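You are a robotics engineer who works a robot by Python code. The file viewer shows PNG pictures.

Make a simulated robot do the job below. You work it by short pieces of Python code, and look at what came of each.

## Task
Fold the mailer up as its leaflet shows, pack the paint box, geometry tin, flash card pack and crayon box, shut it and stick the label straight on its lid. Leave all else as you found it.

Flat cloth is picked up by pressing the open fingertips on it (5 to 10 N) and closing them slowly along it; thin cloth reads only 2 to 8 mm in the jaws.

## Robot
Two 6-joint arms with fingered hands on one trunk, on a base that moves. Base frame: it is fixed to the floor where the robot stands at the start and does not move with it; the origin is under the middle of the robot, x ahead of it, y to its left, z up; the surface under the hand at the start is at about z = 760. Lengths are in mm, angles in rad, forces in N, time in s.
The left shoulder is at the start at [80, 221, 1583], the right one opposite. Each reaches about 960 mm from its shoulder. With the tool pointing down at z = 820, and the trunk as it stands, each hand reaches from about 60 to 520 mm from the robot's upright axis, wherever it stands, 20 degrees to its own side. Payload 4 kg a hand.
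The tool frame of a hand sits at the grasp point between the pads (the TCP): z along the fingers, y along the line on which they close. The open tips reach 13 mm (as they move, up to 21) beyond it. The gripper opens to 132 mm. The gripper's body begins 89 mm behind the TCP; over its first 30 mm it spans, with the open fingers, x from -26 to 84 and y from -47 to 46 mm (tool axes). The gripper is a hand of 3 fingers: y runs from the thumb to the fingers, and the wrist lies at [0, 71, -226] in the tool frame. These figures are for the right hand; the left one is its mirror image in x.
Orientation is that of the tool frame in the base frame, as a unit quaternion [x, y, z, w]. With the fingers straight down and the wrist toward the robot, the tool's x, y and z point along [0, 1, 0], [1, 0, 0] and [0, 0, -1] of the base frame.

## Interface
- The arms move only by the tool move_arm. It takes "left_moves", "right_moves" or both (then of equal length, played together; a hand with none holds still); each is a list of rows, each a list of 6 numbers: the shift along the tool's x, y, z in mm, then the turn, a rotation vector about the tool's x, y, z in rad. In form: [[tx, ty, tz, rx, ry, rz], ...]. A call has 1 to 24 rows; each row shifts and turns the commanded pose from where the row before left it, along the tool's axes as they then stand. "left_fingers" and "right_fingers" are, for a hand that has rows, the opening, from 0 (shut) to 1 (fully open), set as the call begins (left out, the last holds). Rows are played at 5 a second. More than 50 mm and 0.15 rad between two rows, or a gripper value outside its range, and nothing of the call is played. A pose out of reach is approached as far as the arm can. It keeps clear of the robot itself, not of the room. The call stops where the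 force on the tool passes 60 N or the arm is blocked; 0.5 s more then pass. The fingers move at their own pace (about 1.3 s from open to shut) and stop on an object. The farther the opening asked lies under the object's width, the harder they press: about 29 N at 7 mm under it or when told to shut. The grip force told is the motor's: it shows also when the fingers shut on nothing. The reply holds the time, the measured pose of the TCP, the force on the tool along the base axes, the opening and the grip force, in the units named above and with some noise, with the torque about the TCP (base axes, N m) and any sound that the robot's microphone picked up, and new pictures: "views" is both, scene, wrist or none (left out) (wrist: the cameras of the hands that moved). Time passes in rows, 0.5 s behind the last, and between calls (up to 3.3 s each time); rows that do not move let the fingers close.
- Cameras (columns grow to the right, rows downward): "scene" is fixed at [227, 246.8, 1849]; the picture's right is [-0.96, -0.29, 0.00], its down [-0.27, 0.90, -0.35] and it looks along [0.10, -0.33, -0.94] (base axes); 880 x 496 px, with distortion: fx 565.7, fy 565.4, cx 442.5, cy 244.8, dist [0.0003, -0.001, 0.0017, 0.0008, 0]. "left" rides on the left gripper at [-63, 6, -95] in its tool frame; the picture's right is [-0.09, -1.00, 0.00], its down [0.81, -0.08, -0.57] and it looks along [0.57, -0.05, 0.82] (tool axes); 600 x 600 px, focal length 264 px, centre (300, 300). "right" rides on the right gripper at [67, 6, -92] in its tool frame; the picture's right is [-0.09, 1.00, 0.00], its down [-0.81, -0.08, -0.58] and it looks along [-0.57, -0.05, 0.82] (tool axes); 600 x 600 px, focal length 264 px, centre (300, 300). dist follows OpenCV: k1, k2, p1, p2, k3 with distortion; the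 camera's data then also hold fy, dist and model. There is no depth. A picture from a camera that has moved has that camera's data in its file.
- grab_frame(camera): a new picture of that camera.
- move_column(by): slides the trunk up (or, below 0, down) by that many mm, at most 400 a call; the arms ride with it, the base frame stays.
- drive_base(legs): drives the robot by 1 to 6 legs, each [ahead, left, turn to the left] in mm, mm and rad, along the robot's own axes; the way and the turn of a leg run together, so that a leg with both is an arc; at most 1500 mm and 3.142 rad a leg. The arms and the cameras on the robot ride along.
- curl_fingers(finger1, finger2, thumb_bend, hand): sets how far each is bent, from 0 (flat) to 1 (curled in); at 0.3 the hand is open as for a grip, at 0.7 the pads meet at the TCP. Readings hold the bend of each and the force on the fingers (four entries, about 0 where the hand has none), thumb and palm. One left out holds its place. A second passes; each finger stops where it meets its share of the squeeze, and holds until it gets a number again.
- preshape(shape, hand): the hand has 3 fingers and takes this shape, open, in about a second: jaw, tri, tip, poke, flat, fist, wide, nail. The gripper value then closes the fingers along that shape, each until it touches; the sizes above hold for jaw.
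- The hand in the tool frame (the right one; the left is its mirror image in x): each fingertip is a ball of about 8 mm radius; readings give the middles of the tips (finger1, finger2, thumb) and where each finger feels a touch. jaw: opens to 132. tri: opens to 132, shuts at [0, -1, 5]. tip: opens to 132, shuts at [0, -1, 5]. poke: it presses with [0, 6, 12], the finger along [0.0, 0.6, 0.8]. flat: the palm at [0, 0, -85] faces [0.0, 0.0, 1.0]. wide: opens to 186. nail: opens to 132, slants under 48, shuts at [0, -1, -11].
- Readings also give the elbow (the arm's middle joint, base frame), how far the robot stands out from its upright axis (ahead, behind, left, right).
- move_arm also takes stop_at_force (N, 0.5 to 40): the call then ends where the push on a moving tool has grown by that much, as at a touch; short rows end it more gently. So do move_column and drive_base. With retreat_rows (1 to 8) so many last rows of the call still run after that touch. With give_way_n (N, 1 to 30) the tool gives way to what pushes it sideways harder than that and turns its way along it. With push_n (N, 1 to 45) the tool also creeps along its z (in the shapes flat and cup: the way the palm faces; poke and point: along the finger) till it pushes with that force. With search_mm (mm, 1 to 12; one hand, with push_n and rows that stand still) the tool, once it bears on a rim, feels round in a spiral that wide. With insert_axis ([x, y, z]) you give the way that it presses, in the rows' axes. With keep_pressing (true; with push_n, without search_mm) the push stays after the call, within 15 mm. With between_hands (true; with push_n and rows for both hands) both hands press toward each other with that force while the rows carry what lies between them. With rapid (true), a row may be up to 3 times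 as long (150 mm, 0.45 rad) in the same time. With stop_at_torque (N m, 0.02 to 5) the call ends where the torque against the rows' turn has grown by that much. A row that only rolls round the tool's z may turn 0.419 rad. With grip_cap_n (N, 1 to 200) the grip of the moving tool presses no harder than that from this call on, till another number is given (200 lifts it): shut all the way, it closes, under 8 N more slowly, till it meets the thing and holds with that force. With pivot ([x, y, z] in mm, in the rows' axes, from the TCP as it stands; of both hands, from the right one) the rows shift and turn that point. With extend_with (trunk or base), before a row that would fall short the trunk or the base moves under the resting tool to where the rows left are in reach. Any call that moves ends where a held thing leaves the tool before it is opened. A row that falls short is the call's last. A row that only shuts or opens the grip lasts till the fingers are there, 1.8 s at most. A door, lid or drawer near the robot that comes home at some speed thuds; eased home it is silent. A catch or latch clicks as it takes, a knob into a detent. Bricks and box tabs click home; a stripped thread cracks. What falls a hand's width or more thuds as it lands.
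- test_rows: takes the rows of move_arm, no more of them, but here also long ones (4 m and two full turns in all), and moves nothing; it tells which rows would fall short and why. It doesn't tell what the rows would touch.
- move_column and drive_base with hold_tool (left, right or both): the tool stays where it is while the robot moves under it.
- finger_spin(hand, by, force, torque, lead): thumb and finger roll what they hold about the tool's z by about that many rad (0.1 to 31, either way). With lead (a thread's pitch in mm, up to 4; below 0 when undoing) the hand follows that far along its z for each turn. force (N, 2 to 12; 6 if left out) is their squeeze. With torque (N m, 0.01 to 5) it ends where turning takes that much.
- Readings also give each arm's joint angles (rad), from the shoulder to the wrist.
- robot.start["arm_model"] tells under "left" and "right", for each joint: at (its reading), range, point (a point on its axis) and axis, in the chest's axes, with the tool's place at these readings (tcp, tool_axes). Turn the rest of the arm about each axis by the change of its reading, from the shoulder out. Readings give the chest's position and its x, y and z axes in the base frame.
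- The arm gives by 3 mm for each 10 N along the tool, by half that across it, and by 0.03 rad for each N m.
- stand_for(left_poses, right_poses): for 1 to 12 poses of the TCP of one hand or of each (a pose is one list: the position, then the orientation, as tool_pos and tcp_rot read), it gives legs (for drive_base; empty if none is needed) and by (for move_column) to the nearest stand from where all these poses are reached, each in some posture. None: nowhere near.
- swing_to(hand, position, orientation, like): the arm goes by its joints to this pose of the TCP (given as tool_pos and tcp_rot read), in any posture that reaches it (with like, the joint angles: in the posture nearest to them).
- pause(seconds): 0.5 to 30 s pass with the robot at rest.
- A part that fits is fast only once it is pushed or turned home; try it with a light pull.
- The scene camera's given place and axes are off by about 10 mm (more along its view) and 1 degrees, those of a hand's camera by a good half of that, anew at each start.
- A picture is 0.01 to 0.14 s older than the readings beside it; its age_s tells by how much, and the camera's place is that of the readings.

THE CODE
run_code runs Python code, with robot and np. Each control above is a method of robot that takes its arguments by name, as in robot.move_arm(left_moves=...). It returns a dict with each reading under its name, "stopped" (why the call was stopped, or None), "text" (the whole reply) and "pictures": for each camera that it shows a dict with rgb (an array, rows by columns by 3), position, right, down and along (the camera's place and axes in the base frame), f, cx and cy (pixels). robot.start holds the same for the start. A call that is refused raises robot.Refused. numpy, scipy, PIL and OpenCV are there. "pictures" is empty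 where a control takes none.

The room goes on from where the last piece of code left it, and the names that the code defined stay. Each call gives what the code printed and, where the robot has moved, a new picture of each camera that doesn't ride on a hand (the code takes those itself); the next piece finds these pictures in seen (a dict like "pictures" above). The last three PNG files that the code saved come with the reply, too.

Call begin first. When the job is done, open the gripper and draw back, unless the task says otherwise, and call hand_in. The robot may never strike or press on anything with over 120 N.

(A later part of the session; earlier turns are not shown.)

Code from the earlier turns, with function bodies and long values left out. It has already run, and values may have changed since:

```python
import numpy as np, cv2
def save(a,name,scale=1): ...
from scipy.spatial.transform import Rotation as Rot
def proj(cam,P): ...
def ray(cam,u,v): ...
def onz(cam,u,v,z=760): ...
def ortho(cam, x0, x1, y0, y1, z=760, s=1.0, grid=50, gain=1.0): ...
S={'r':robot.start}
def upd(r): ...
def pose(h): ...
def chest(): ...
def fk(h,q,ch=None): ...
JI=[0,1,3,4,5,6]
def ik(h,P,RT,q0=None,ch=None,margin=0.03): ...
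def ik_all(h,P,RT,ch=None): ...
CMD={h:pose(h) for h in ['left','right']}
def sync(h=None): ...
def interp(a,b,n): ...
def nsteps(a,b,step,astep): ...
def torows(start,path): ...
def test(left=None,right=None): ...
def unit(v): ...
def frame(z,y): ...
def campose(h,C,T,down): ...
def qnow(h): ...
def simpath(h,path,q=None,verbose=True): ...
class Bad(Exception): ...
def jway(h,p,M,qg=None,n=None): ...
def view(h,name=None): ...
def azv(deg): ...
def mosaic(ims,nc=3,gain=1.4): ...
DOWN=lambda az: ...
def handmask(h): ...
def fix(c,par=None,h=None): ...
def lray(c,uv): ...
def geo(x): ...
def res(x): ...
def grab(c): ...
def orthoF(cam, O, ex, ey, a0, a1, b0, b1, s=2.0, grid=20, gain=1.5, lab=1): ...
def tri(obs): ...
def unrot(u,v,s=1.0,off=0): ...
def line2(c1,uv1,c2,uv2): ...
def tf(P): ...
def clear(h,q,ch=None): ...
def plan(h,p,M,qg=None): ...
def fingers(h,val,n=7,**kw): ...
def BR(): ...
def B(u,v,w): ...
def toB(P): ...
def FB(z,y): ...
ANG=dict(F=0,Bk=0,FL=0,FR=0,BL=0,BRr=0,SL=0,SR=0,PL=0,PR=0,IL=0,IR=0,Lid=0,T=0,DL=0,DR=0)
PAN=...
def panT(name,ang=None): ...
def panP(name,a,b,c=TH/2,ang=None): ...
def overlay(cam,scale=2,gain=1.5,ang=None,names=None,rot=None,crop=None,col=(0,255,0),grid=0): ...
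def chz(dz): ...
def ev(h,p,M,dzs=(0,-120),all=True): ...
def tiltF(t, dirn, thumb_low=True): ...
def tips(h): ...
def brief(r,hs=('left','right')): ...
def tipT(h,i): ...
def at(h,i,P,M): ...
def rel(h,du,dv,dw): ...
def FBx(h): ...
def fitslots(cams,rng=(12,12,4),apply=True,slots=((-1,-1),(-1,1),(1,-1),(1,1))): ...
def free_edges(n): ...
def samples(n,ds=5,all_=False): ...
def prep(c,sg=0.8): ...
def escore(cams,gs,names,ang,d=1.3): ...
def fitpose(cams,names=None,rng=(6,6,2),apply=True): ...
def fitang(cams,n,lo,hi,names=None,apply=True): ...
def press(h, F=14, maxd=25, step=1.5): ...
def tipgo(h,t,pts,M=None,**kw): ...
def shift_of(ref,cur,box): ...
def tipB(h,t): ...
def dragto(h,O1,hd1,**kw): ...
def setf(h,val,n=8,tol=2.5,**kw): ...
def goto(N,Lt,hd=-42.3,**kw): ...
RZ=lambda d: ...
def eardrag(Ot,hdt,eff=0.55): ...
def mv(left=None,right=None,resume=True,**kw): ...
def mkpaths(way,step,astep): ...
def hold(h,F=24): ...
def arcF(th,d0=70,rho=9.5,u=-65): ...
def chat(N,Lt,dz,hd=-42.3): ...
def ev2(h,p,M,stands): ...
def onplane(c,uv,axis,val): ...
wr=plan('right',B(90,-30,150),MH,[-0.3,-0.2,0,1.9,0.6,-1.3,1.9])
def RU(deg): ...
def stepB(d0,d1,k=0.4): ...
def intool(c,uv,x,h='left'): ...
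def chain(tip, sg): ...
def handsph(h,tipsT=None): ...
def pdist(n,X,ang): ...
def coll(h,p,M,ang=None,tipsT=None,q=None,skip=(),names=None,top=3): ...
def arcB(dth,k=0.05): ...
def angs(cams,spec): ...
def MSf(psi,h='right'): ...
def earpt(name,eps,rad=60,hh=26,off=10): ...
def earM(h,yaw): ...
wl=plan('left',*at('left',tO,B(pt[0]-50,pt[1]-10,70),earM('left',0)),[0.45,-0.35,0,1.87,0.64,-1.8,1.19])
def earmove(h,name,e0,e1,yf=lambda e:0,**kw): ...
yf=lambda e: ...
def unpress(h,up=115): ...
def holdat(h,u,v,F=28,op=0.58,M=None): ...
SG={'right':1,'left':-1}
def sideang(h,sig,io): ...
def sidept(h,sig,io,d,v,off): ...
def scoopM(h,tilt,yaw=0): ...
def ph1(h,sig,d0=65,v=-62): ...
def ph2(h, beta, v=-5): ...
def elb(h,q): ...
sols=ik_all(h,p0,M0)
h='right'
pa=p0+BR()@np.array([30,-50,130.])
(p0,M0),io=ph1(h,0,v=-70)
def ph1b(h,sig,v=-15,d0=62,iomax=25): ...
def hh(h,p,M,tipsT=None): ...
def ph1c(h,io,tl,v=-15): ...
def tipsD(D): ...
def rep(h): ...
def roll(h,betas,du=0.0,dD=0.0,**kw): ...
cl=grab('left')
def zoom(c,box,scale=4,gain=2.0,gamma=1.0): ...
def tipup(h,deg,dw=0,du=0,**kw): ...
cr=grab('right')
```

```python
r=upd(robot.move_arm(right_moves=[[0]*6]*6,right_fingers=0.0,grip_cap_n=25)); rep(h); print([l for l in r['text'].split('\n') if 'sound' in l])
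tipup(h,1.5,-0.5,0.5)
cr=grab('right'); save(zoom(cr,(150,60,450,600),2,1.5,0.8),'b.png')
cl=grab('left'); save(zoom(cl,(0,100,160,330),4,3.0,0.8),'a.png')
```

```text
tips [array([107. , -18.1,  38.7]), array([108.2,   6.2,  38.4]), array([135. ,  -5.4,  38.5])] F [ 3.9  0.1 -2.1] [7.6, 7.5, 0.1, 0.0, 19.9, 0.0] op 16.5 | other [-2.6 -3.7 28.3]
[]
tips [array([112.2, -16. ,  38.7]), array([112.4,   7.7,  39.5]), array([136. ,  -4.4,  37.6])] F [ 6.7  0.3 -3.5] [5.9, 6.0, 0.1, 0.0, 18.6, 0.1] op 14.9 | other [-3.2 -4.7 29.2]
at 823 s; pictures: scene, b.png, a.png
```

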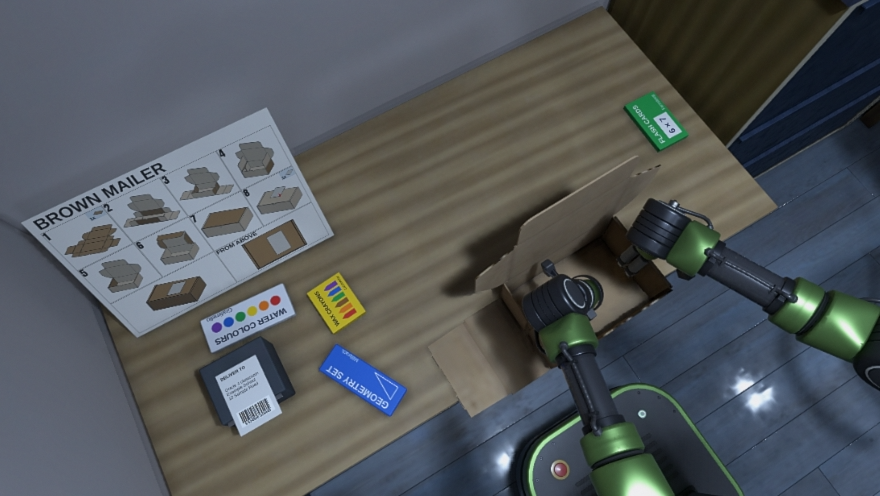

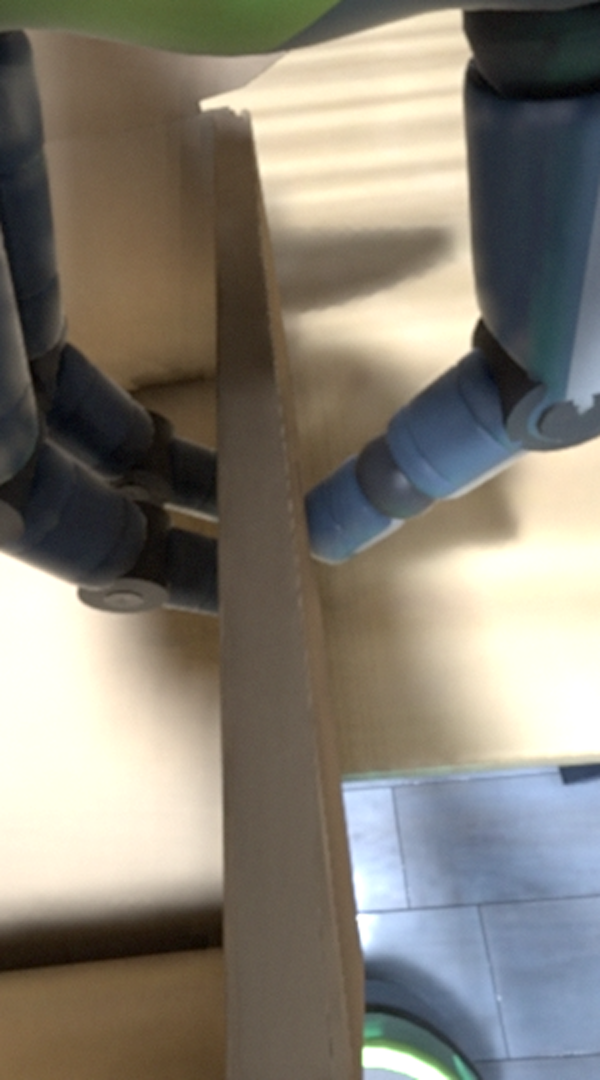

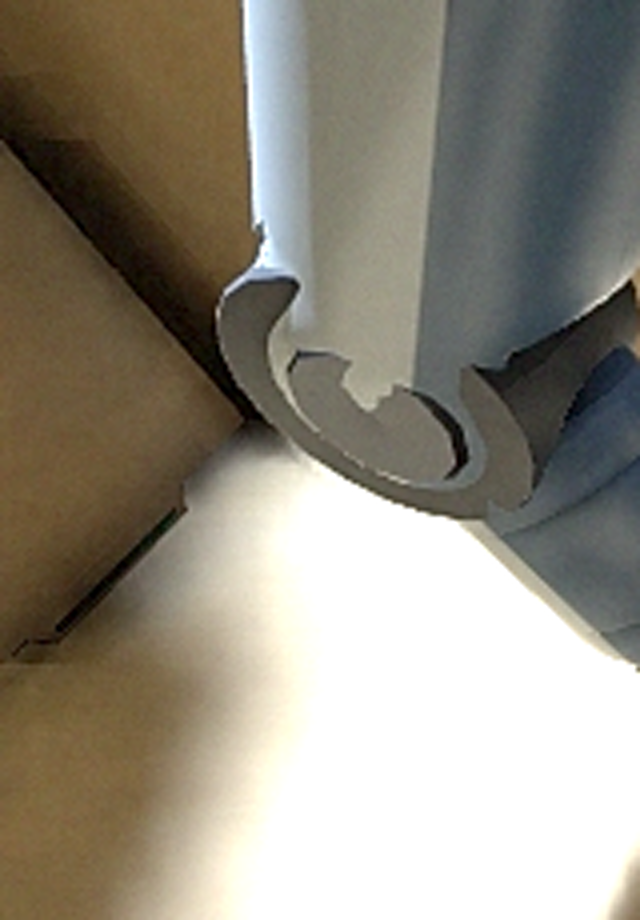

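```python
def snd(r): 
    s_=[l for l in r['text'].split('\n') if 'sound' in l.lower() or 'click' in l.lower()]
    if s_: print('SOUND',s_)
for k in range(4):
    f=FBx(h); du=float(np.clip(f[0]*0.18,-1.2,1.2))
    r=tipup(h,-1.2,-0.4,du); snd(r)
cl=grab('left'); save(zoom(cl,(0,100,160,330),4,2.2,0.8),'a.png')
print(S['r']['text'])
```

```text
tips [array([113. , -17. ,  40.2]), array([113.6,   6.8,  40.5]), array([134.1,  -4.9,  39.1])] F [ 6.  -0.3 -3. ] [7.3, 7.5, 0.0, 0.0, 20.5, 0.0] op 12.0 | other [-2.7 -3.7 28.1]
tips [array([113.2, -18.1,  38.1]), array([113.5,   5.3,  37.6]), array([134.3,  -5.9,  37.4])] F [ 3.8  1.3 -1.2] [7.7, 8.2, 0.0, 0.0, 19.6, 0.0] op 12.0 | other [-3.2 -3.8 27.9]
tips [array([114. , -18.3,  38.2]), array([114.4,   5.1,  37.7]), array([135.1,  -6.2,  37.9])] F [ 2.7  2.  -0.1] [8.1, 8.6, 0.0, 0.0, 19.7, 0.0] op 12.0 | other [-2.  -3.1 28.5]
tips [array([114.1, -17.9,  38. ]), array([114.3,   5.5,  37.5]), array([135.1,  -5.7,  38.1])] F [ 2.8  0.2 -0.9] [8.2, 8.8, 0.1, 0.1, 19.7, 0.0] op 12.0 | other [-2.1 -3.4 28.1]
time_s: 827.6
left_tool_pos: [80.2, -50.2, 777.0]
left_tcp_rot: [0.352, 0.936, 0.003, 0.002]
left_ft_force: [-1.2, 3.8, 28.1]
left_mean force: [-1.38, 3.74, 27.89]
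left_still pressing with: 28
left_torque: [0.27, -0.17, 0.21]
left_opening: 73.2
left_grip_force: 0.8
left_shape: jaw
left_bend: [0.47, 0.46, 0.48]
left_finger forces: [8.3, 8.6, 0.0, 0.1, 10.9, 0.0]
left_fingertips: [[-11.5, 45.5, 6.0], [12.0, 48.2, 4.7], [-0.4, -44.8, 3.6]]
left_touch: [[-10.6, 47.6, 14.5], [12.7, 50.1, 13.5], [1.0, -48.8, 13.0]]
left_joint angles: [-0.29, -0.009, 0.0, 1.381, 0.703, -1.218, 1.679]
left_elbow: [-39.8, 282.4, 1107.3]
right_tool_pos: [-29.8, -185.0, 799.8]
right_tcp_rot: [0.356, 0.934, 0.013, 0.003]
right_ft_force: [-1.7, -2.3, -0.9]
right_mean force: [-2.21, -1.67, -0.69]
right_torque: [0.03, -0.09, 0.0]
right_opening: 12.0
right_grip_force: 24.7
right_shape: jaw
right_bend: [0.7, 0.7, 0.67]
right_finger forces: [8.2, 8.8, 0.1, 0.1, 19.7, 0.0]
right_fingertips: [[11.9, 10.1, 3.1], [-11.5, 9.9, 3.5], [-0.4, -10.9, 2.4]]
right_touch: [[11.2, 4.4, 2.9], [-12.3, 6.1, 2.2], [0.3, -5.3, 2.4]]
right_joint angles: [-0.417, 0.059, 0.0, 1.375, -0.614, -1.712, -1.168]
right_elbow: [-299.6, -30.1, 1110.9]
right joints allow a turn about the tool's z of: [0.698, -1.571]
trunk travel left (down, up): [-735.0, 105.0]
robot x, y, heading: [-267.6, 206.8, -0.737]
stands out: [519.0, 290.0, 309.0, 316.0]
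chest position: [-269.3, 204.0, 1482.6]
chest axes: [[0.7384, -0.6744, 0.0001], [0.6744, 0.7384, 0.0005], [-0.0004, -0.0003, 1.0]]
at 828 s; pictures: scene, a.png
```

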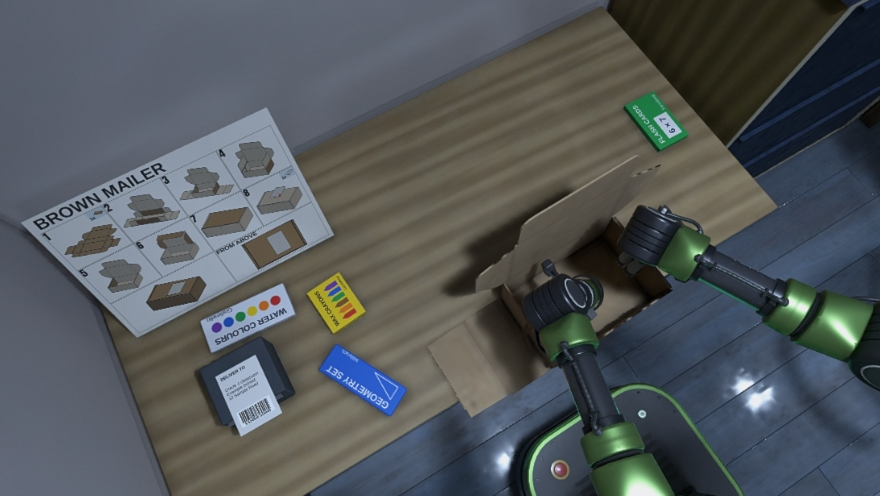

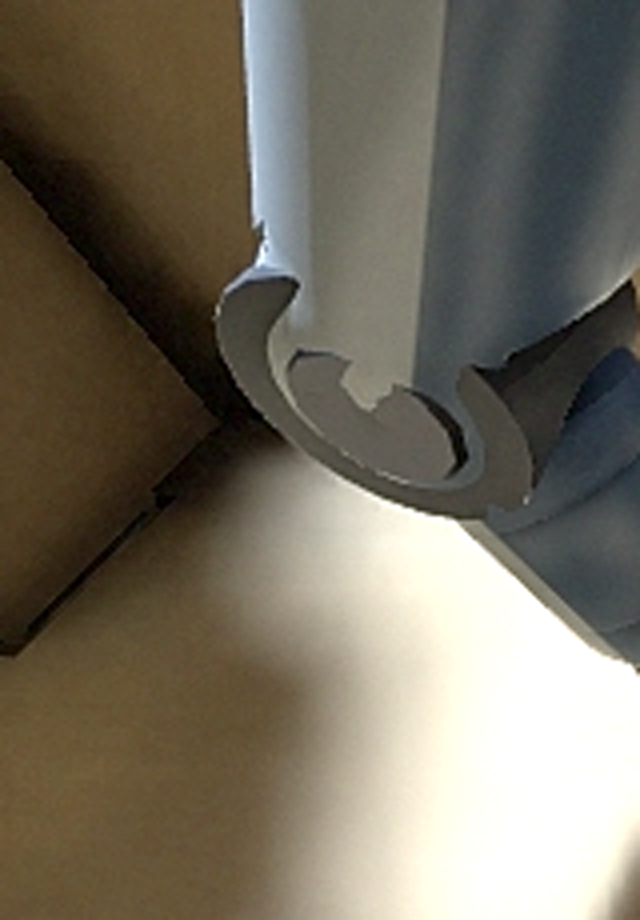

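```python
for k in range(4):
    f=FBx(h); du=float(np.clip(f[0]*0.15,-1.0,1.0))
    r=tipup(h,-1.5,-0.6,du); snd(r)
    if FBx(h)[2]>8: break
cl=grab('left'); save(zoom(cl,(0,100,160,330),4,2.2,0.8),'a.png')
print([k for k in S['r'].keys()])
```

```text
tips [array([114.8, -18.3,  37.1]), array([114.8,   5.5,  37. ]), array([135.5,  -5.8,  38.2])] F [ 0.3  0.3 -0.8] [8.5, 10.4, 0.0, 0.0, 19.2, 0.0] op 12.0 | other [-2.4 -3.5 28.3]
tips [array([114.8, -18.6,  36.5]), array([114.8,   5.2,  36.5]), array([135.5,  -6. ,  38.2])] F [0.1 2.4 0.3] [9.0, 10.7, 0.0, 0.1, 20.2, 0.0] op 12.0 | other [-1.5 -4.  28.4]
  >>> ['heard: click, click']
tips [array([114.7, -17.9,  35.5]), array([114.7,   5.9,  35.5]), array([135.3,  -5.2,  37.7])] F [0.5 1.4 3.5] [9.1, 10.9, 0.0, 0.0, 21.5, 0.0] op 12.0 | other [-3.1 -3.3 26.5]
SOUND ['heard: click, click']
tips [array([114.1, -17.5,  35.3]), array([114.6,   6. ,  35.1]), array([135.2,  -5.2,  37.9])] F [2.2 1.4 3.4] [9.4, 11.2, 0.1, 0.0, 22.2, 0.1] op 12.1 | other [-1.3 -3.2 27. ]
['stopped', 'text', 'time_s', 'left_tool_pos', 'left_tcp_rot', 'left_ft_force', 'left_torque', 'left_opening', 'left_grip_force', 'left_shape', 'left_bend', 'left_finger forces', 'left_fingertips', 'left_joint angles', 'left_elbow', 'right_tool_pos', 'right_tcp_rot', 'right_ft_force', 'right_torque', 'right_opening', 'right_grip_force', 'right_shape', 'right_bend', 'right_finger forces', 'right_fingertips', 'right_joint angles', 'right_elbow', 'trunk travel left (down, up)', 'robot x, y, heading', 'stands out', 'chest position', 'chest axes', 'pictures', 'arm_model', 'left hand out of reach, approached as far as the arm can', "left joints allow a turn about the tool's z of", 'left_mean force', 'right_mean force', "right joints allow a turn about the tool's z of",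 'stopped in row 5 (left hand)', 'left_touch', 'right_touch', 'stopped in row 5 (right hand)', 'stopped in row 2 (left hand)', 'right_still pressing with', 'right hand out of reach, approached as far as the arm can', 'left_still pressing with', 'heard']
at 833 s; pictures: scene, a.png
```

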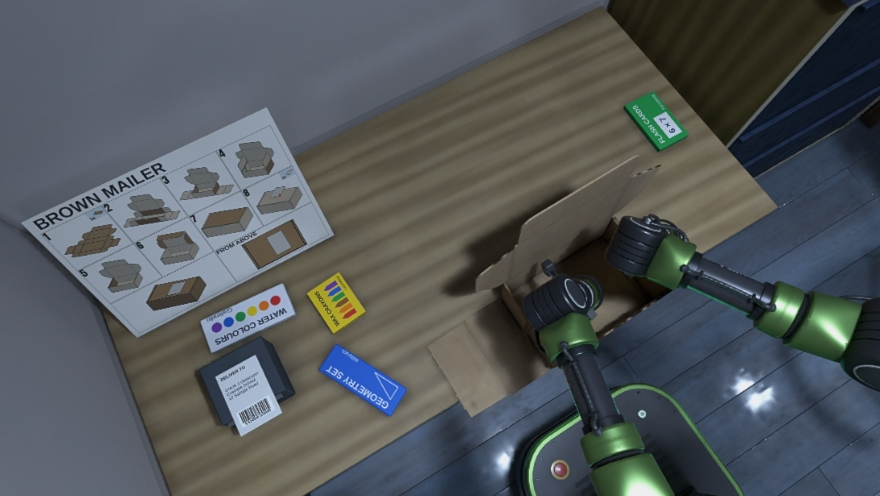

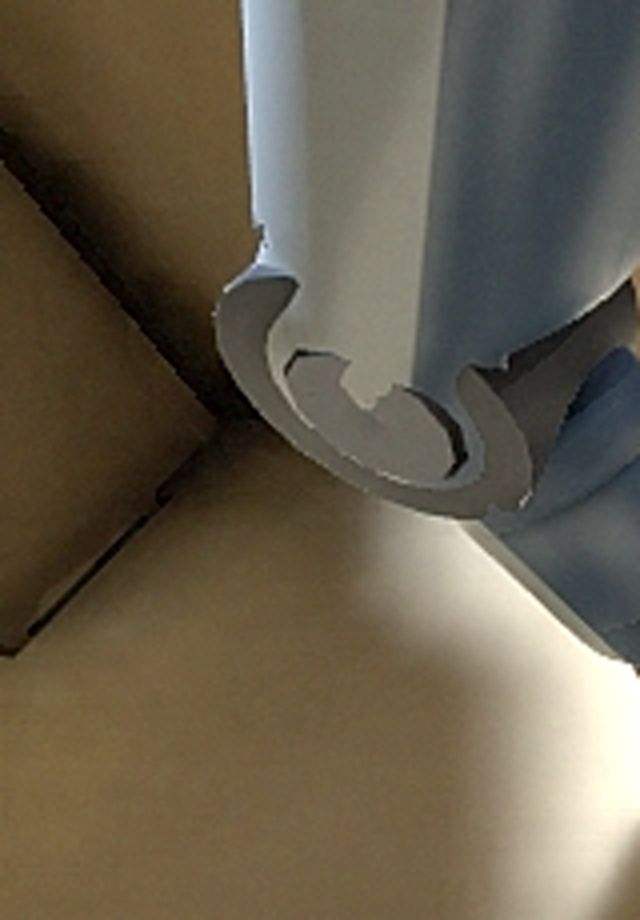

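```python
r=tipup(h,-1.0,-0.6,0); snd(r)
r=fingers(h,0.16,5); snd(r); rep(h)
r=fingers(h,0.4,6); snd(r); rep(h)
sync(h)
cl=grab('left'); save(zoom(cl,(0,100,160,330),4,2.2,0.8),'a.png')
c=toB(pose(h)[0])
mv(right=[(B(c[0],c[1],125),FB([0,0,-1],[-1,0,0]))],step=15,quiet=True,still=1)
cr=grab('right'); ANG.update(SR=90,PR=90,IR=90,F=88,Bk=88,FR=90,BRr=90); save(overlay(cr,1.6,1.4),'b.png')
```

```text
tips [array([114.2, -17.5,  34.8]), array([114.2,   6.5,  35.1]), array([135.2,  -5.1,  37.8])] F [ 0.5 -0.9  6.1] [10.2, 11.9, 0.0, 0.0, 23.1, 0.0] op 12.2 | other [-1.3 -2.3 27.3]
SOUND ['heard: click, click']
tips [array([107.1, -17.7,  32.4]), array([107. ,   7.2,  32.9]), array([143.5,  -5.9,  37.7])] F [-0.2  0.8  0.7] [0.0, 0.0, 0.0, 0.1, 0.0, 0.0] op 21.7 | other [-1.8 -2.2 27.6]
tips [array([ 90.9, -18.3,  30.5]), array([91.3,  5.9, 30.2]), array([158.9,  -4.9,  38.7])] F [-0.4 -0.2 -0.1] [0.0, 0.0, 0.1, 0.0, 0.0, 0.1] op 53.0 | other [-1.8 -3.2 27. ]
at 839 s; pictures: scene, a.png, b.png
```

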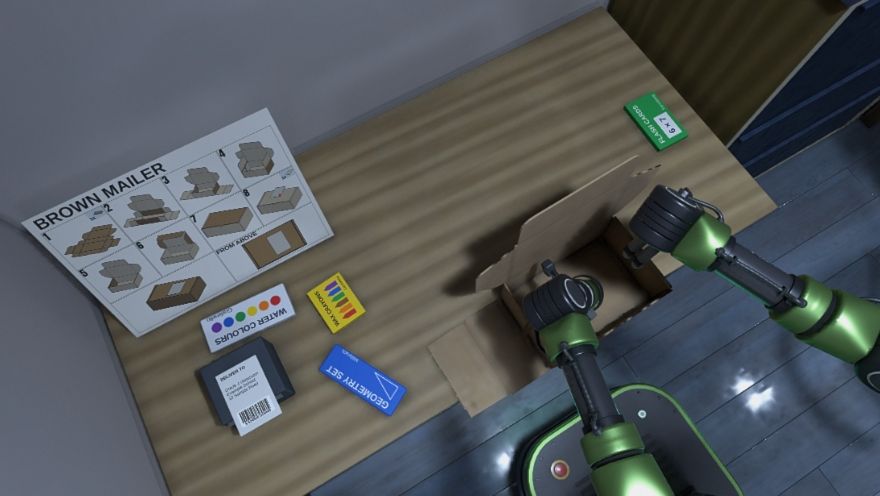

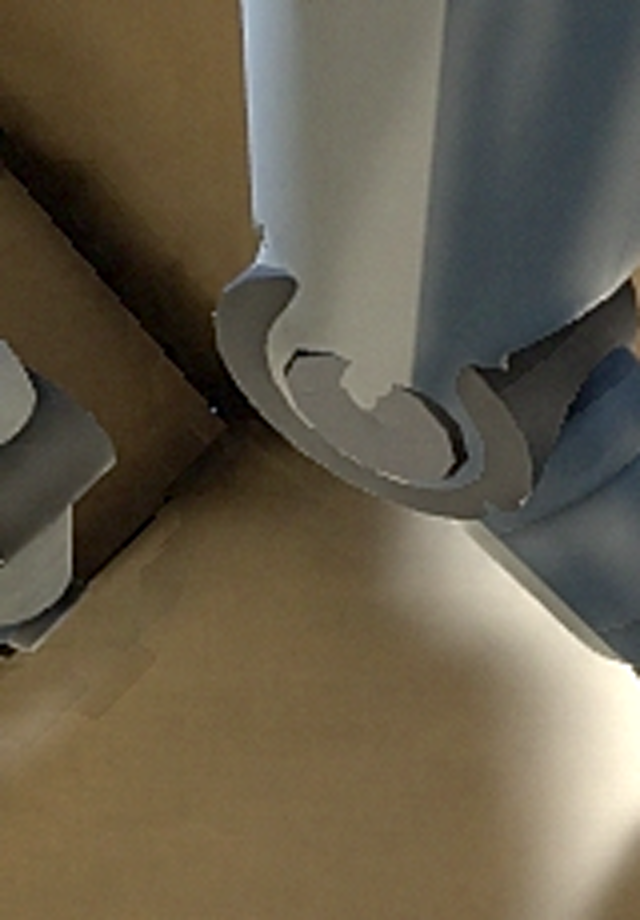

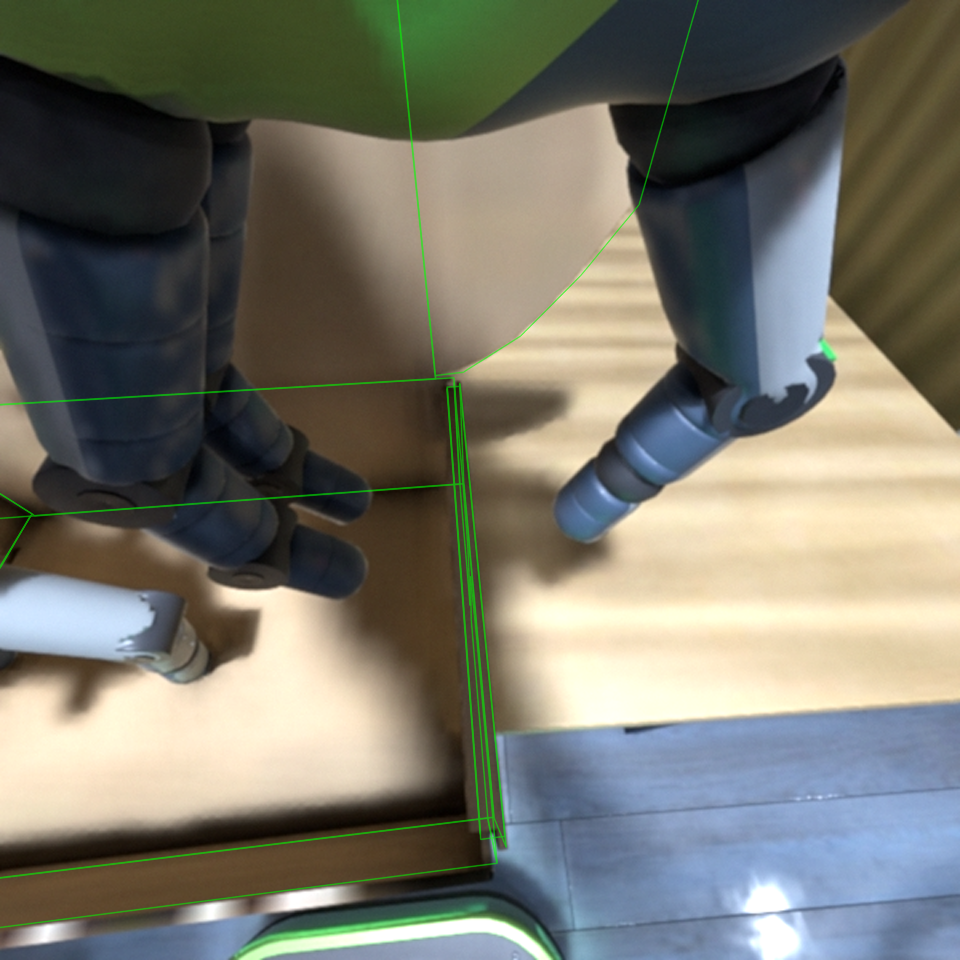

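```python
cs=grab('scene'); cl=grab('left')
fitang([cs,cr],'F',76,95,names=['F']); fitang([cs,cr],'Bk',78,95,names=['Bk']); fitang([cs,cr],'Lid',-8,12,names=['Lid','T','DL','DR'])
save(overlay(cs,4,1.6,crop=(420,120,740,400)),'a.png')
save(zoom(cs,(560,200,700,330),7,2.2,0.8),'b.png')
save(zoom(cl,(0,0,200,330),3,2.4,0.8),'c.png')
```

```text
F 87.5 score 67.8 median 49.2
Bk 78.0 score 0.0 median 0.0
Lid 11.5 score 96.2 median 46.0
at 839 s; pictures: a.png, b.png, c.png
```

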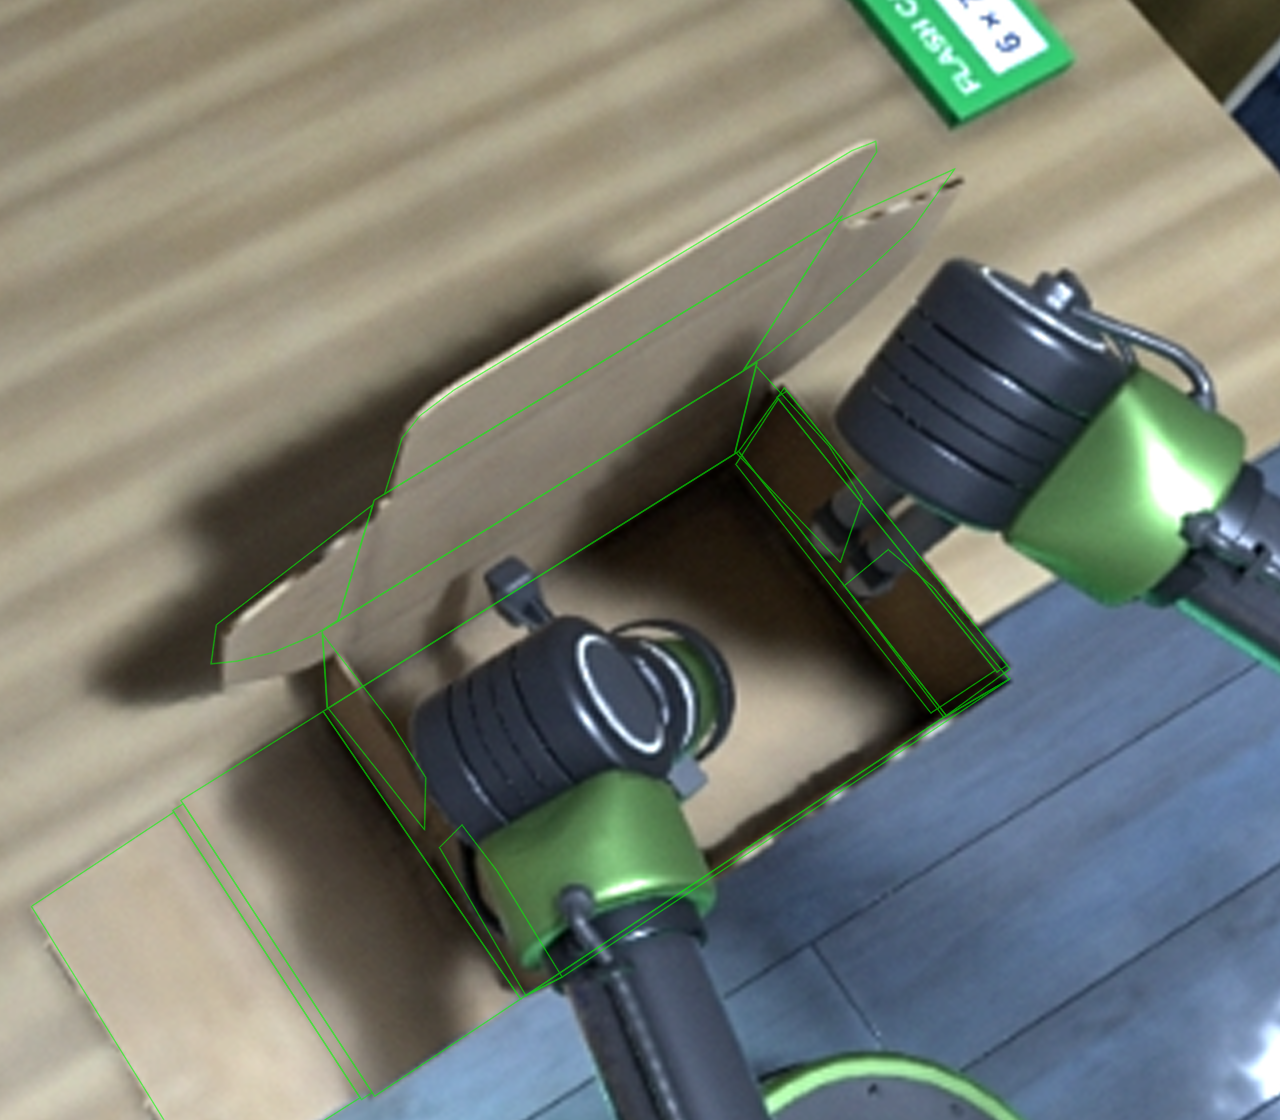

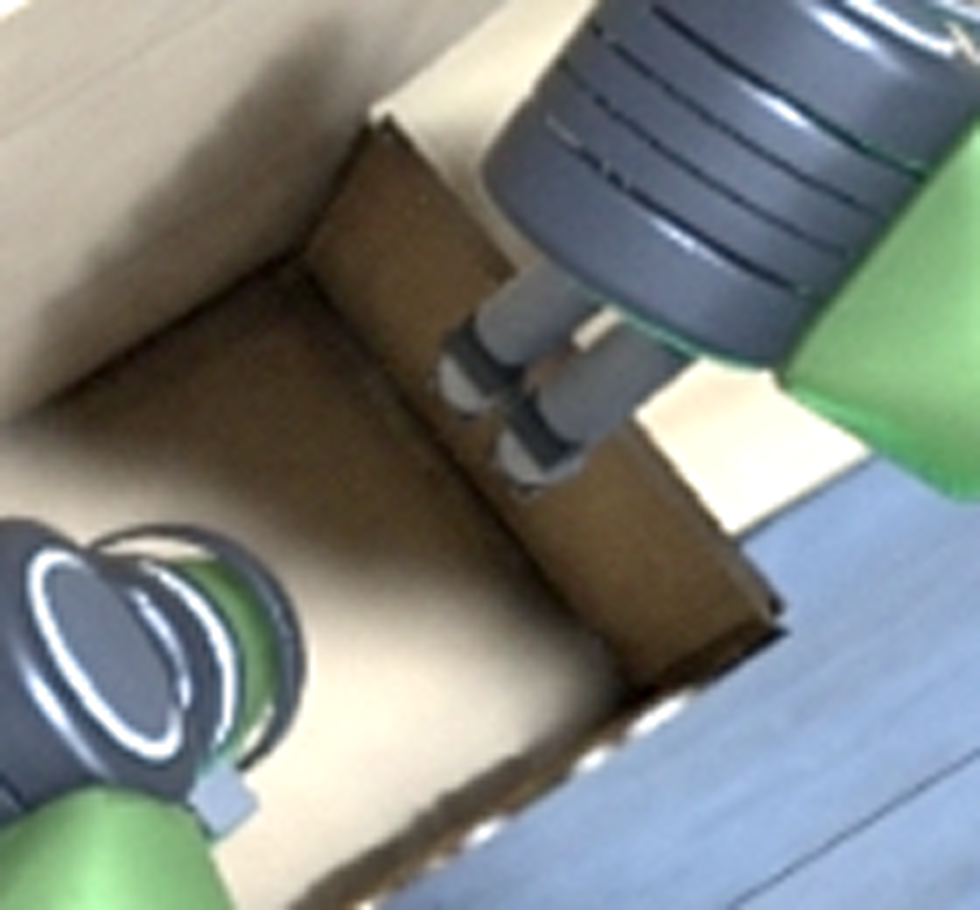

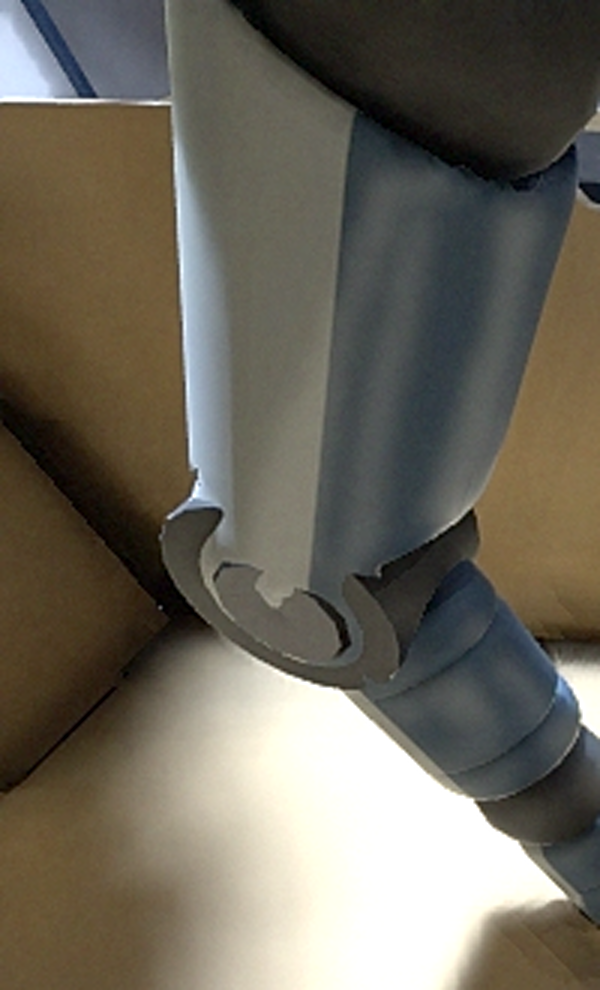

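```python
ANG.update(Bk=87.5,Lid=2,F=87.0); fitang([cs,cr],'Lid',-8,12,names=['Lid','T','DL','DR'])
c=toB(pose('right')[0])
mv(right=[B(c[0]+10,-20,140),B(300,-100,150)],step=30,quiet=True)
unpress('left',125)
mv(left=[B(-300,-100,150)],step=30,quiet=True)
print(qnow('left')[JI].round(2),qnow('right')[JI].round(2))
# right: roll to y outward
pr=B(260,-100,150); Mr=earM('right',0)
sols=ik_all('right',pr,Mr); print([s[JI].round(2) for s in sols])
wr=plan('right',pr,Mr,sols[0])
for (p_,M_),q_ in list(zip(wr,simpath('right',wr)))[::4]: print(toB(p_).round(0),coll('right',p_,M_,q=q_,top=1),clear('right',q_))
h='left'
(p0,M0),io=ph1(h,0,v=-62); pa=p0+BR()@np.array([-30,-50,130.])
sols=ik_all(h,pa,M0); print([s[JI].round(2) for s in sols])
wl=plan(h,pa,M0,sols[0])
for (p_,M_),q_ in list(zip(wl,simpath(h,wl)))[::4]: print(toB(p_).round(0),coll(h,p_,M_,q=q_,top=1),clear(h,q_))
```

```text
Lid -1.5 score 133.2 median 70.9
IK FAIL left 8 10 [181. 195. 909.] 2.6 0.021 [ 0.51 -0.24  1.99  0.67 -2.01  1.29]
Traceback (most recent call last):
  File "code132", line 5, in <module>
    mv(left=[B(-300,-100,150)],step=30,quiet=True)
    ~~^^^^^^^^^^^^^^^^^^^^^^^^^^^^^^^^^^^^^^^^^^^^
  File "code68", line 5, in mv
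    r=_mv2(left=left,right=right,**kw)
  File "code62", line 11, in mv
    r=_mv(left=left,right=right,**kw)
  File "code7", line 21, in mv
    if simpath(h,pp[k-1::k]+[pp[-1]]) is None: raise Bad('path')
                                               ^^^^^^^^^^^^^^^^^
Bad: path
at 845 s; pictures: scene
```

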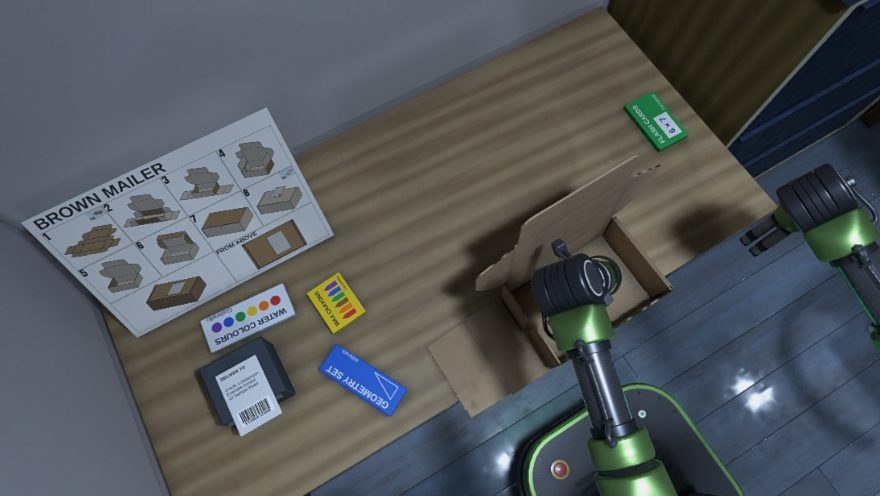

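```python
mv(left=[B(-280,-30,125)],step=30,quiet=True)
print(qnow('left')[JI].round(2),qnow('right')[JI].round(2))
pr=B(260,-50,140); Mr=earM('right',0)
sols=ik_all('right',pr,Mr); print([s[JI].round(2) for s in sols])
wr=plan('right',pr,Mr,sols[0])
for (p_,M_),q_ in list(zip(wr,simpath('right',wr)))[::4]: print(toB(p_).round(0),coll('right',p_,M_,q=q_,top=1),clear('right',q_))
h='left'
(p0,M0),io=ph1(h,0,v=-62); pa=p0+BR()@np.array([-30,-50,130.])
sols=ik_all(h,pa,M0); print([s[JI].round(2) for s in sols])
wl=plan(h,pa,M0,sols[0])
for (p_,M_),q_ in list(zip(wl,simpath(h,wl)))[::4]: print(toB(p_).round(0),coll(h,p_,M_,q=q_,top=1),clear(h,q_))
```

```text
[ 0.36 -0.09  1.78  0.69 -1.89  1.38] [ 0.04 -0.3   2.05 -0.71 -1.67 -1.73]
[array([ 0.34, -0.12,  1.85, -2.44,  1.93, -1.74]), array([ 0.34, -0.12,  1.85,  0.7 , -1.93,  1.4 ])]
right clear 47 cabinet7 zmin 899 q [ 0.34 -0.12  1.85 -2.44  1.93 -1.74]
[316. -78. 155.] [(156, 'SR', 'f2_7')] (np.float64(186.98501320961535), 'cabinet7')
[366.   5. 197.] [(139, 'DR', 'f2_4')] (np.float64(84.51807145997034), 'cabinet7')
[382.  74. 253.] [(134, 'DR', 'f2_4')] (np.float64(50.03889119759765), 'cabinet7')
[361. 126. 300.] [(132, 'DR', 'f2_4')] (np.float64(95.30191285640961), 'cabinet7')
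[316. 156. 318.] [(120, 'DR', 'f2_4')] (np.float64(110.2618667484264), 'cabinet5')
[265. 160. 299.] [(95, 'DR', 'f2_6')] (np.float64(145.48757651218884), 'cabinet5')
[230. 134. 251.] [(53, 'DR', 'f2_9')] (np.float64(183.06378360573973), 'cabinet5')
[222.  78. 193.] [(-5, 'DR', 'th_9')] (np.float64(176.07976415607993), 'cabinet2')
[242.  -3. 149.] [(79, 'DR', 'cam')] (np.float64(163.3446246298111), 'cabinet2')
[array([ 0.62, -0.28,  1.97, -0.03, -1.68, -1.92])]
left clear 167 table4 zmin 882 q [ 0.62 -0.28  1.97 -0.03 -1.68 -1.92]
[-286.  -23.  124.] [(92, 'DL', 'cam')] (np.float64(179.41615853113638), 'table4')
[-307.    0.  124.] [(93, 'DL', 'cam')] (np.float64(174.80994928946984), 'table4')
[-318.   17.  131.] [(99, 'DL', 'cam')] (np.float64(172.35195883693098), 'table4')
[-320.   24.  140.] [(102, 'IL', 'th_9')] (np.float64(171.10320336913787), 'table4')
[-314.   19.  147.] [(103, 'IL', 'th_9')] (np.float64(170.20810334883686), 'table4')
[-306.    0.  149.] [(102, 'IL', 'th_9')] (np.float64(169.1246927572172), 'table4')
[-299.  -31.  145.] [(99, 'IL', 'th_9')] (np.float64(167.77114052064007), 'table4')
[-299.  -73.  139.] [(98, 'IL', 'th_9')] (np.float64(363.0956515036119), 'leftwall2')
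at 848 s; pictures: scene
```

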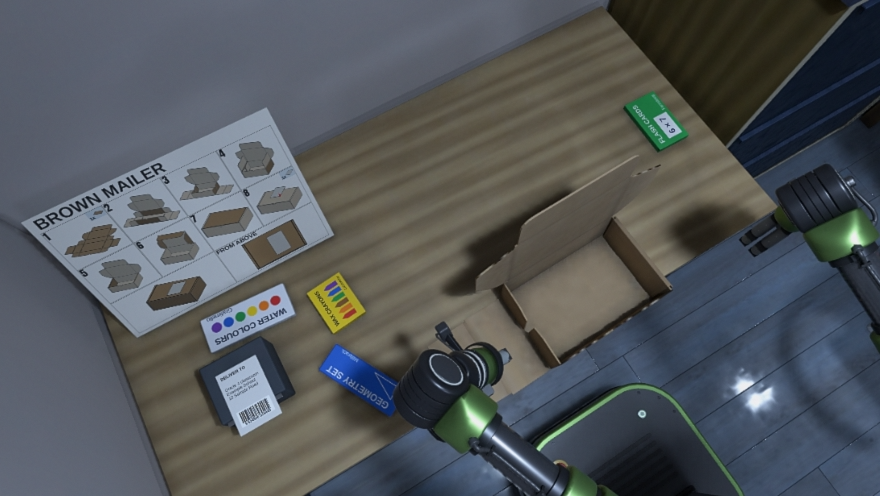

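```python
mv(left=wl,step=35,astep=0.13,quiet=True,still=1)
sols=ik_all('right',pr,Mr); qg=[s for s in sols if s[5]<0][0]
wr=plan('right',pr,Mr,qg)
for (p_,M_),q_ in list(zip(wr,simpath('right',wr)))[::4]: print(toB(p_).round(0),coll('right',p_,M_,q=q_,top=1),clear('right',q_))
cs=grab('scene'); x=fitpose([cs],names=['base','SL','PL','IL','F','SR'],apply=False)
save(overlay(cs,4,1.5,crop=(420,120,740,430)),'a.png')
```

```text
right clear 152 cabinet6 zmin 893 q [ 0.34 -0.11  1.85  0.7  -1.92  1.4 ]
[293. -90. 147.] [(134, 'SR', 'f1_9')] (np.float64(202.3900097450587), 'table4')
[272. -52. 141.] [(114, 'PR', 'f1_9')] (np.float64(191.3423061408514), 'table4')
[266. -19. 143.] [(92, 'DR', 'f2_9')] (np.float64(184.65705110750196), 'table4')
[271.   2. 146.] [(77, 'DR', 'f1_9')] (np.float64(180.99651722076135), 'table4')
[281.   9. 145.] [(89, 'DR', 'f1_9')] (np.float64(179.51981158911212), 'table4')
[288.   3. 140.] [(87, 'DR', 'cam')] (np.float64(157.58987471131772), 'cabinet6')
[285. -14. 135.] [(80, 'DR', 'cam')] (np.float64(154.45442562188373), 'cabinet6')
[271. -37. 136.] [(86, 'DR', 'cam')] (np.float64(164.0812819089889), 'cabinet2')
pose fit [-0.7   0.35  0.08] [ 57.  -95.8 759. ] -41.46
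at 855 s; pictures: scene, a.png
```

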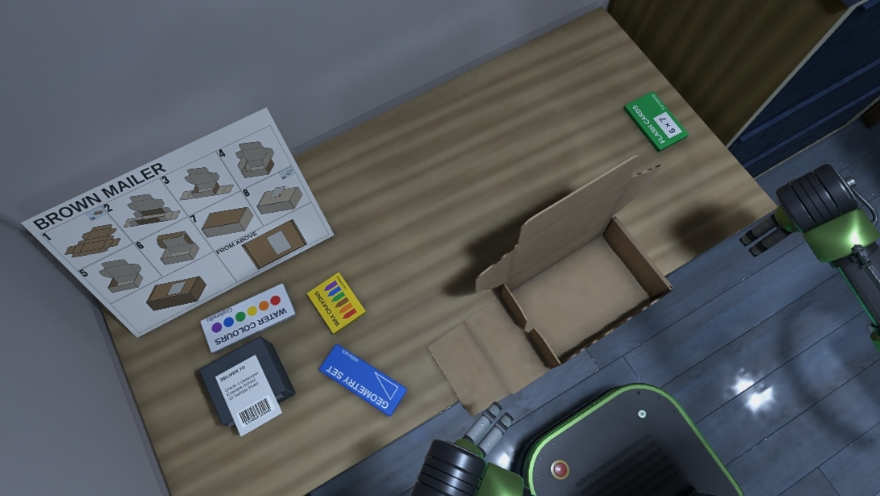

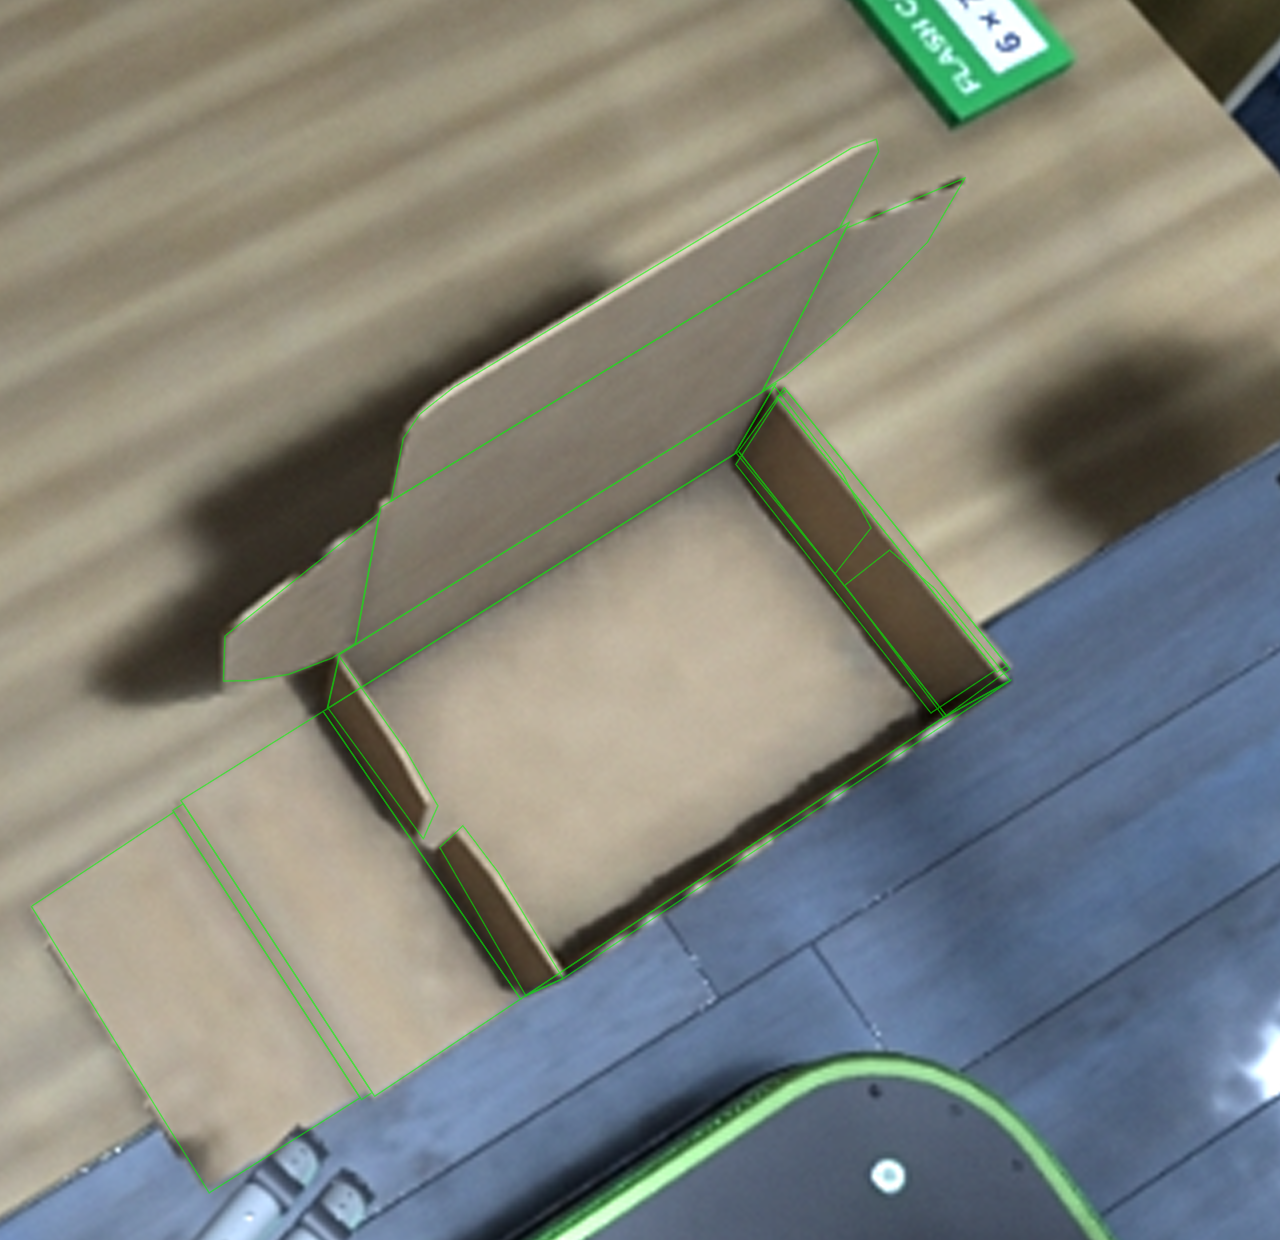

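```python
mv(right=wr,step=35,astep=0.13,quiet=True,still=1)
for w_ in (125,80,17): print(coll('right',B(50,-16,w_),earM('right',0),tipsT=tipsD(92),skip=('th_9','f1_9','f2_9')))
holdat('right',50,-16)
h='left'
r=upd(robot.curl_fingers(finger1=0.1,finger2=0.1,thumb_bend=0.68,hand='left'))
r=upd(robot.pause(seconds=1.0))
tS=np.array(r['left_fingertips'][2],float); print(r['left_fingertips'],FBx('right'))
(p0,M0),io=ph1(h,0,v=-62)
mv(left=[(p0+BR()@np.array([0,-50,60]),M0),(p0+BR()@np.array([0,-45,-14]),M0)],step=20,quiet=True,still=1)
mv(left=[(p0+BR()@np.array([0,-26,-14]),M0)],step=6,quiet=True,still=2)
rep(h)
cl=grab('left'); save(overlay(cl,1.6,1.2),'b.png')
```

```text
[(24, 'Lid', 'cam'), (30, 'T', 'cam'), (42, 'PR', 'f2_8')]
[(13, 'IR', 'f1_7'), (14, 'PR', 'f1_7'), (18, 'FR', 'f2_8')]
[(-4, 'IR', 'f1_4'), (-1, 'FR', 'f2_4'), (2, 'SR', 'f1_4')]
fingers right 74.7 0.1 [0.1, 0.0, 0.0, 0.0, 0.0, 0.0]
press right [ 51.5 -15.6  18. ] [-1.7 -2.6  9.6] [5.3, 4.0, 0.0, 0.1, 0.2, 0.1]
r B [ 51.1 -15.4  18.2] err [0. 0. 0.] F [ 1.6 -5.4 28.2] open 77.5 ff [12.9, 4.5, 0.0, 0.0, 10.7, 0.0] q [-0.27 -0.01  1.38  0.71 -1.25  1.64]
[[-12.2, 95.3, -6.7], [12.0, 95.2, -6.1], [0.6, -12.3, 3.5]] [ 2.53980616 -5.895709   27.4       ]
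tips [array([-201.8,  -81.4,   48.1]), array([-208.2,  -58.7,   46.6]), array([-281.1,  -88.9,  -26.1])] F [-0.5  0.6  0.4] [0.0, 0.0, 0.0, 0.0, 0.0, 0.1] op 93.2 | other [-0.5 -5.4 28.5]
at 882 s; pictures: scene, b.png
```

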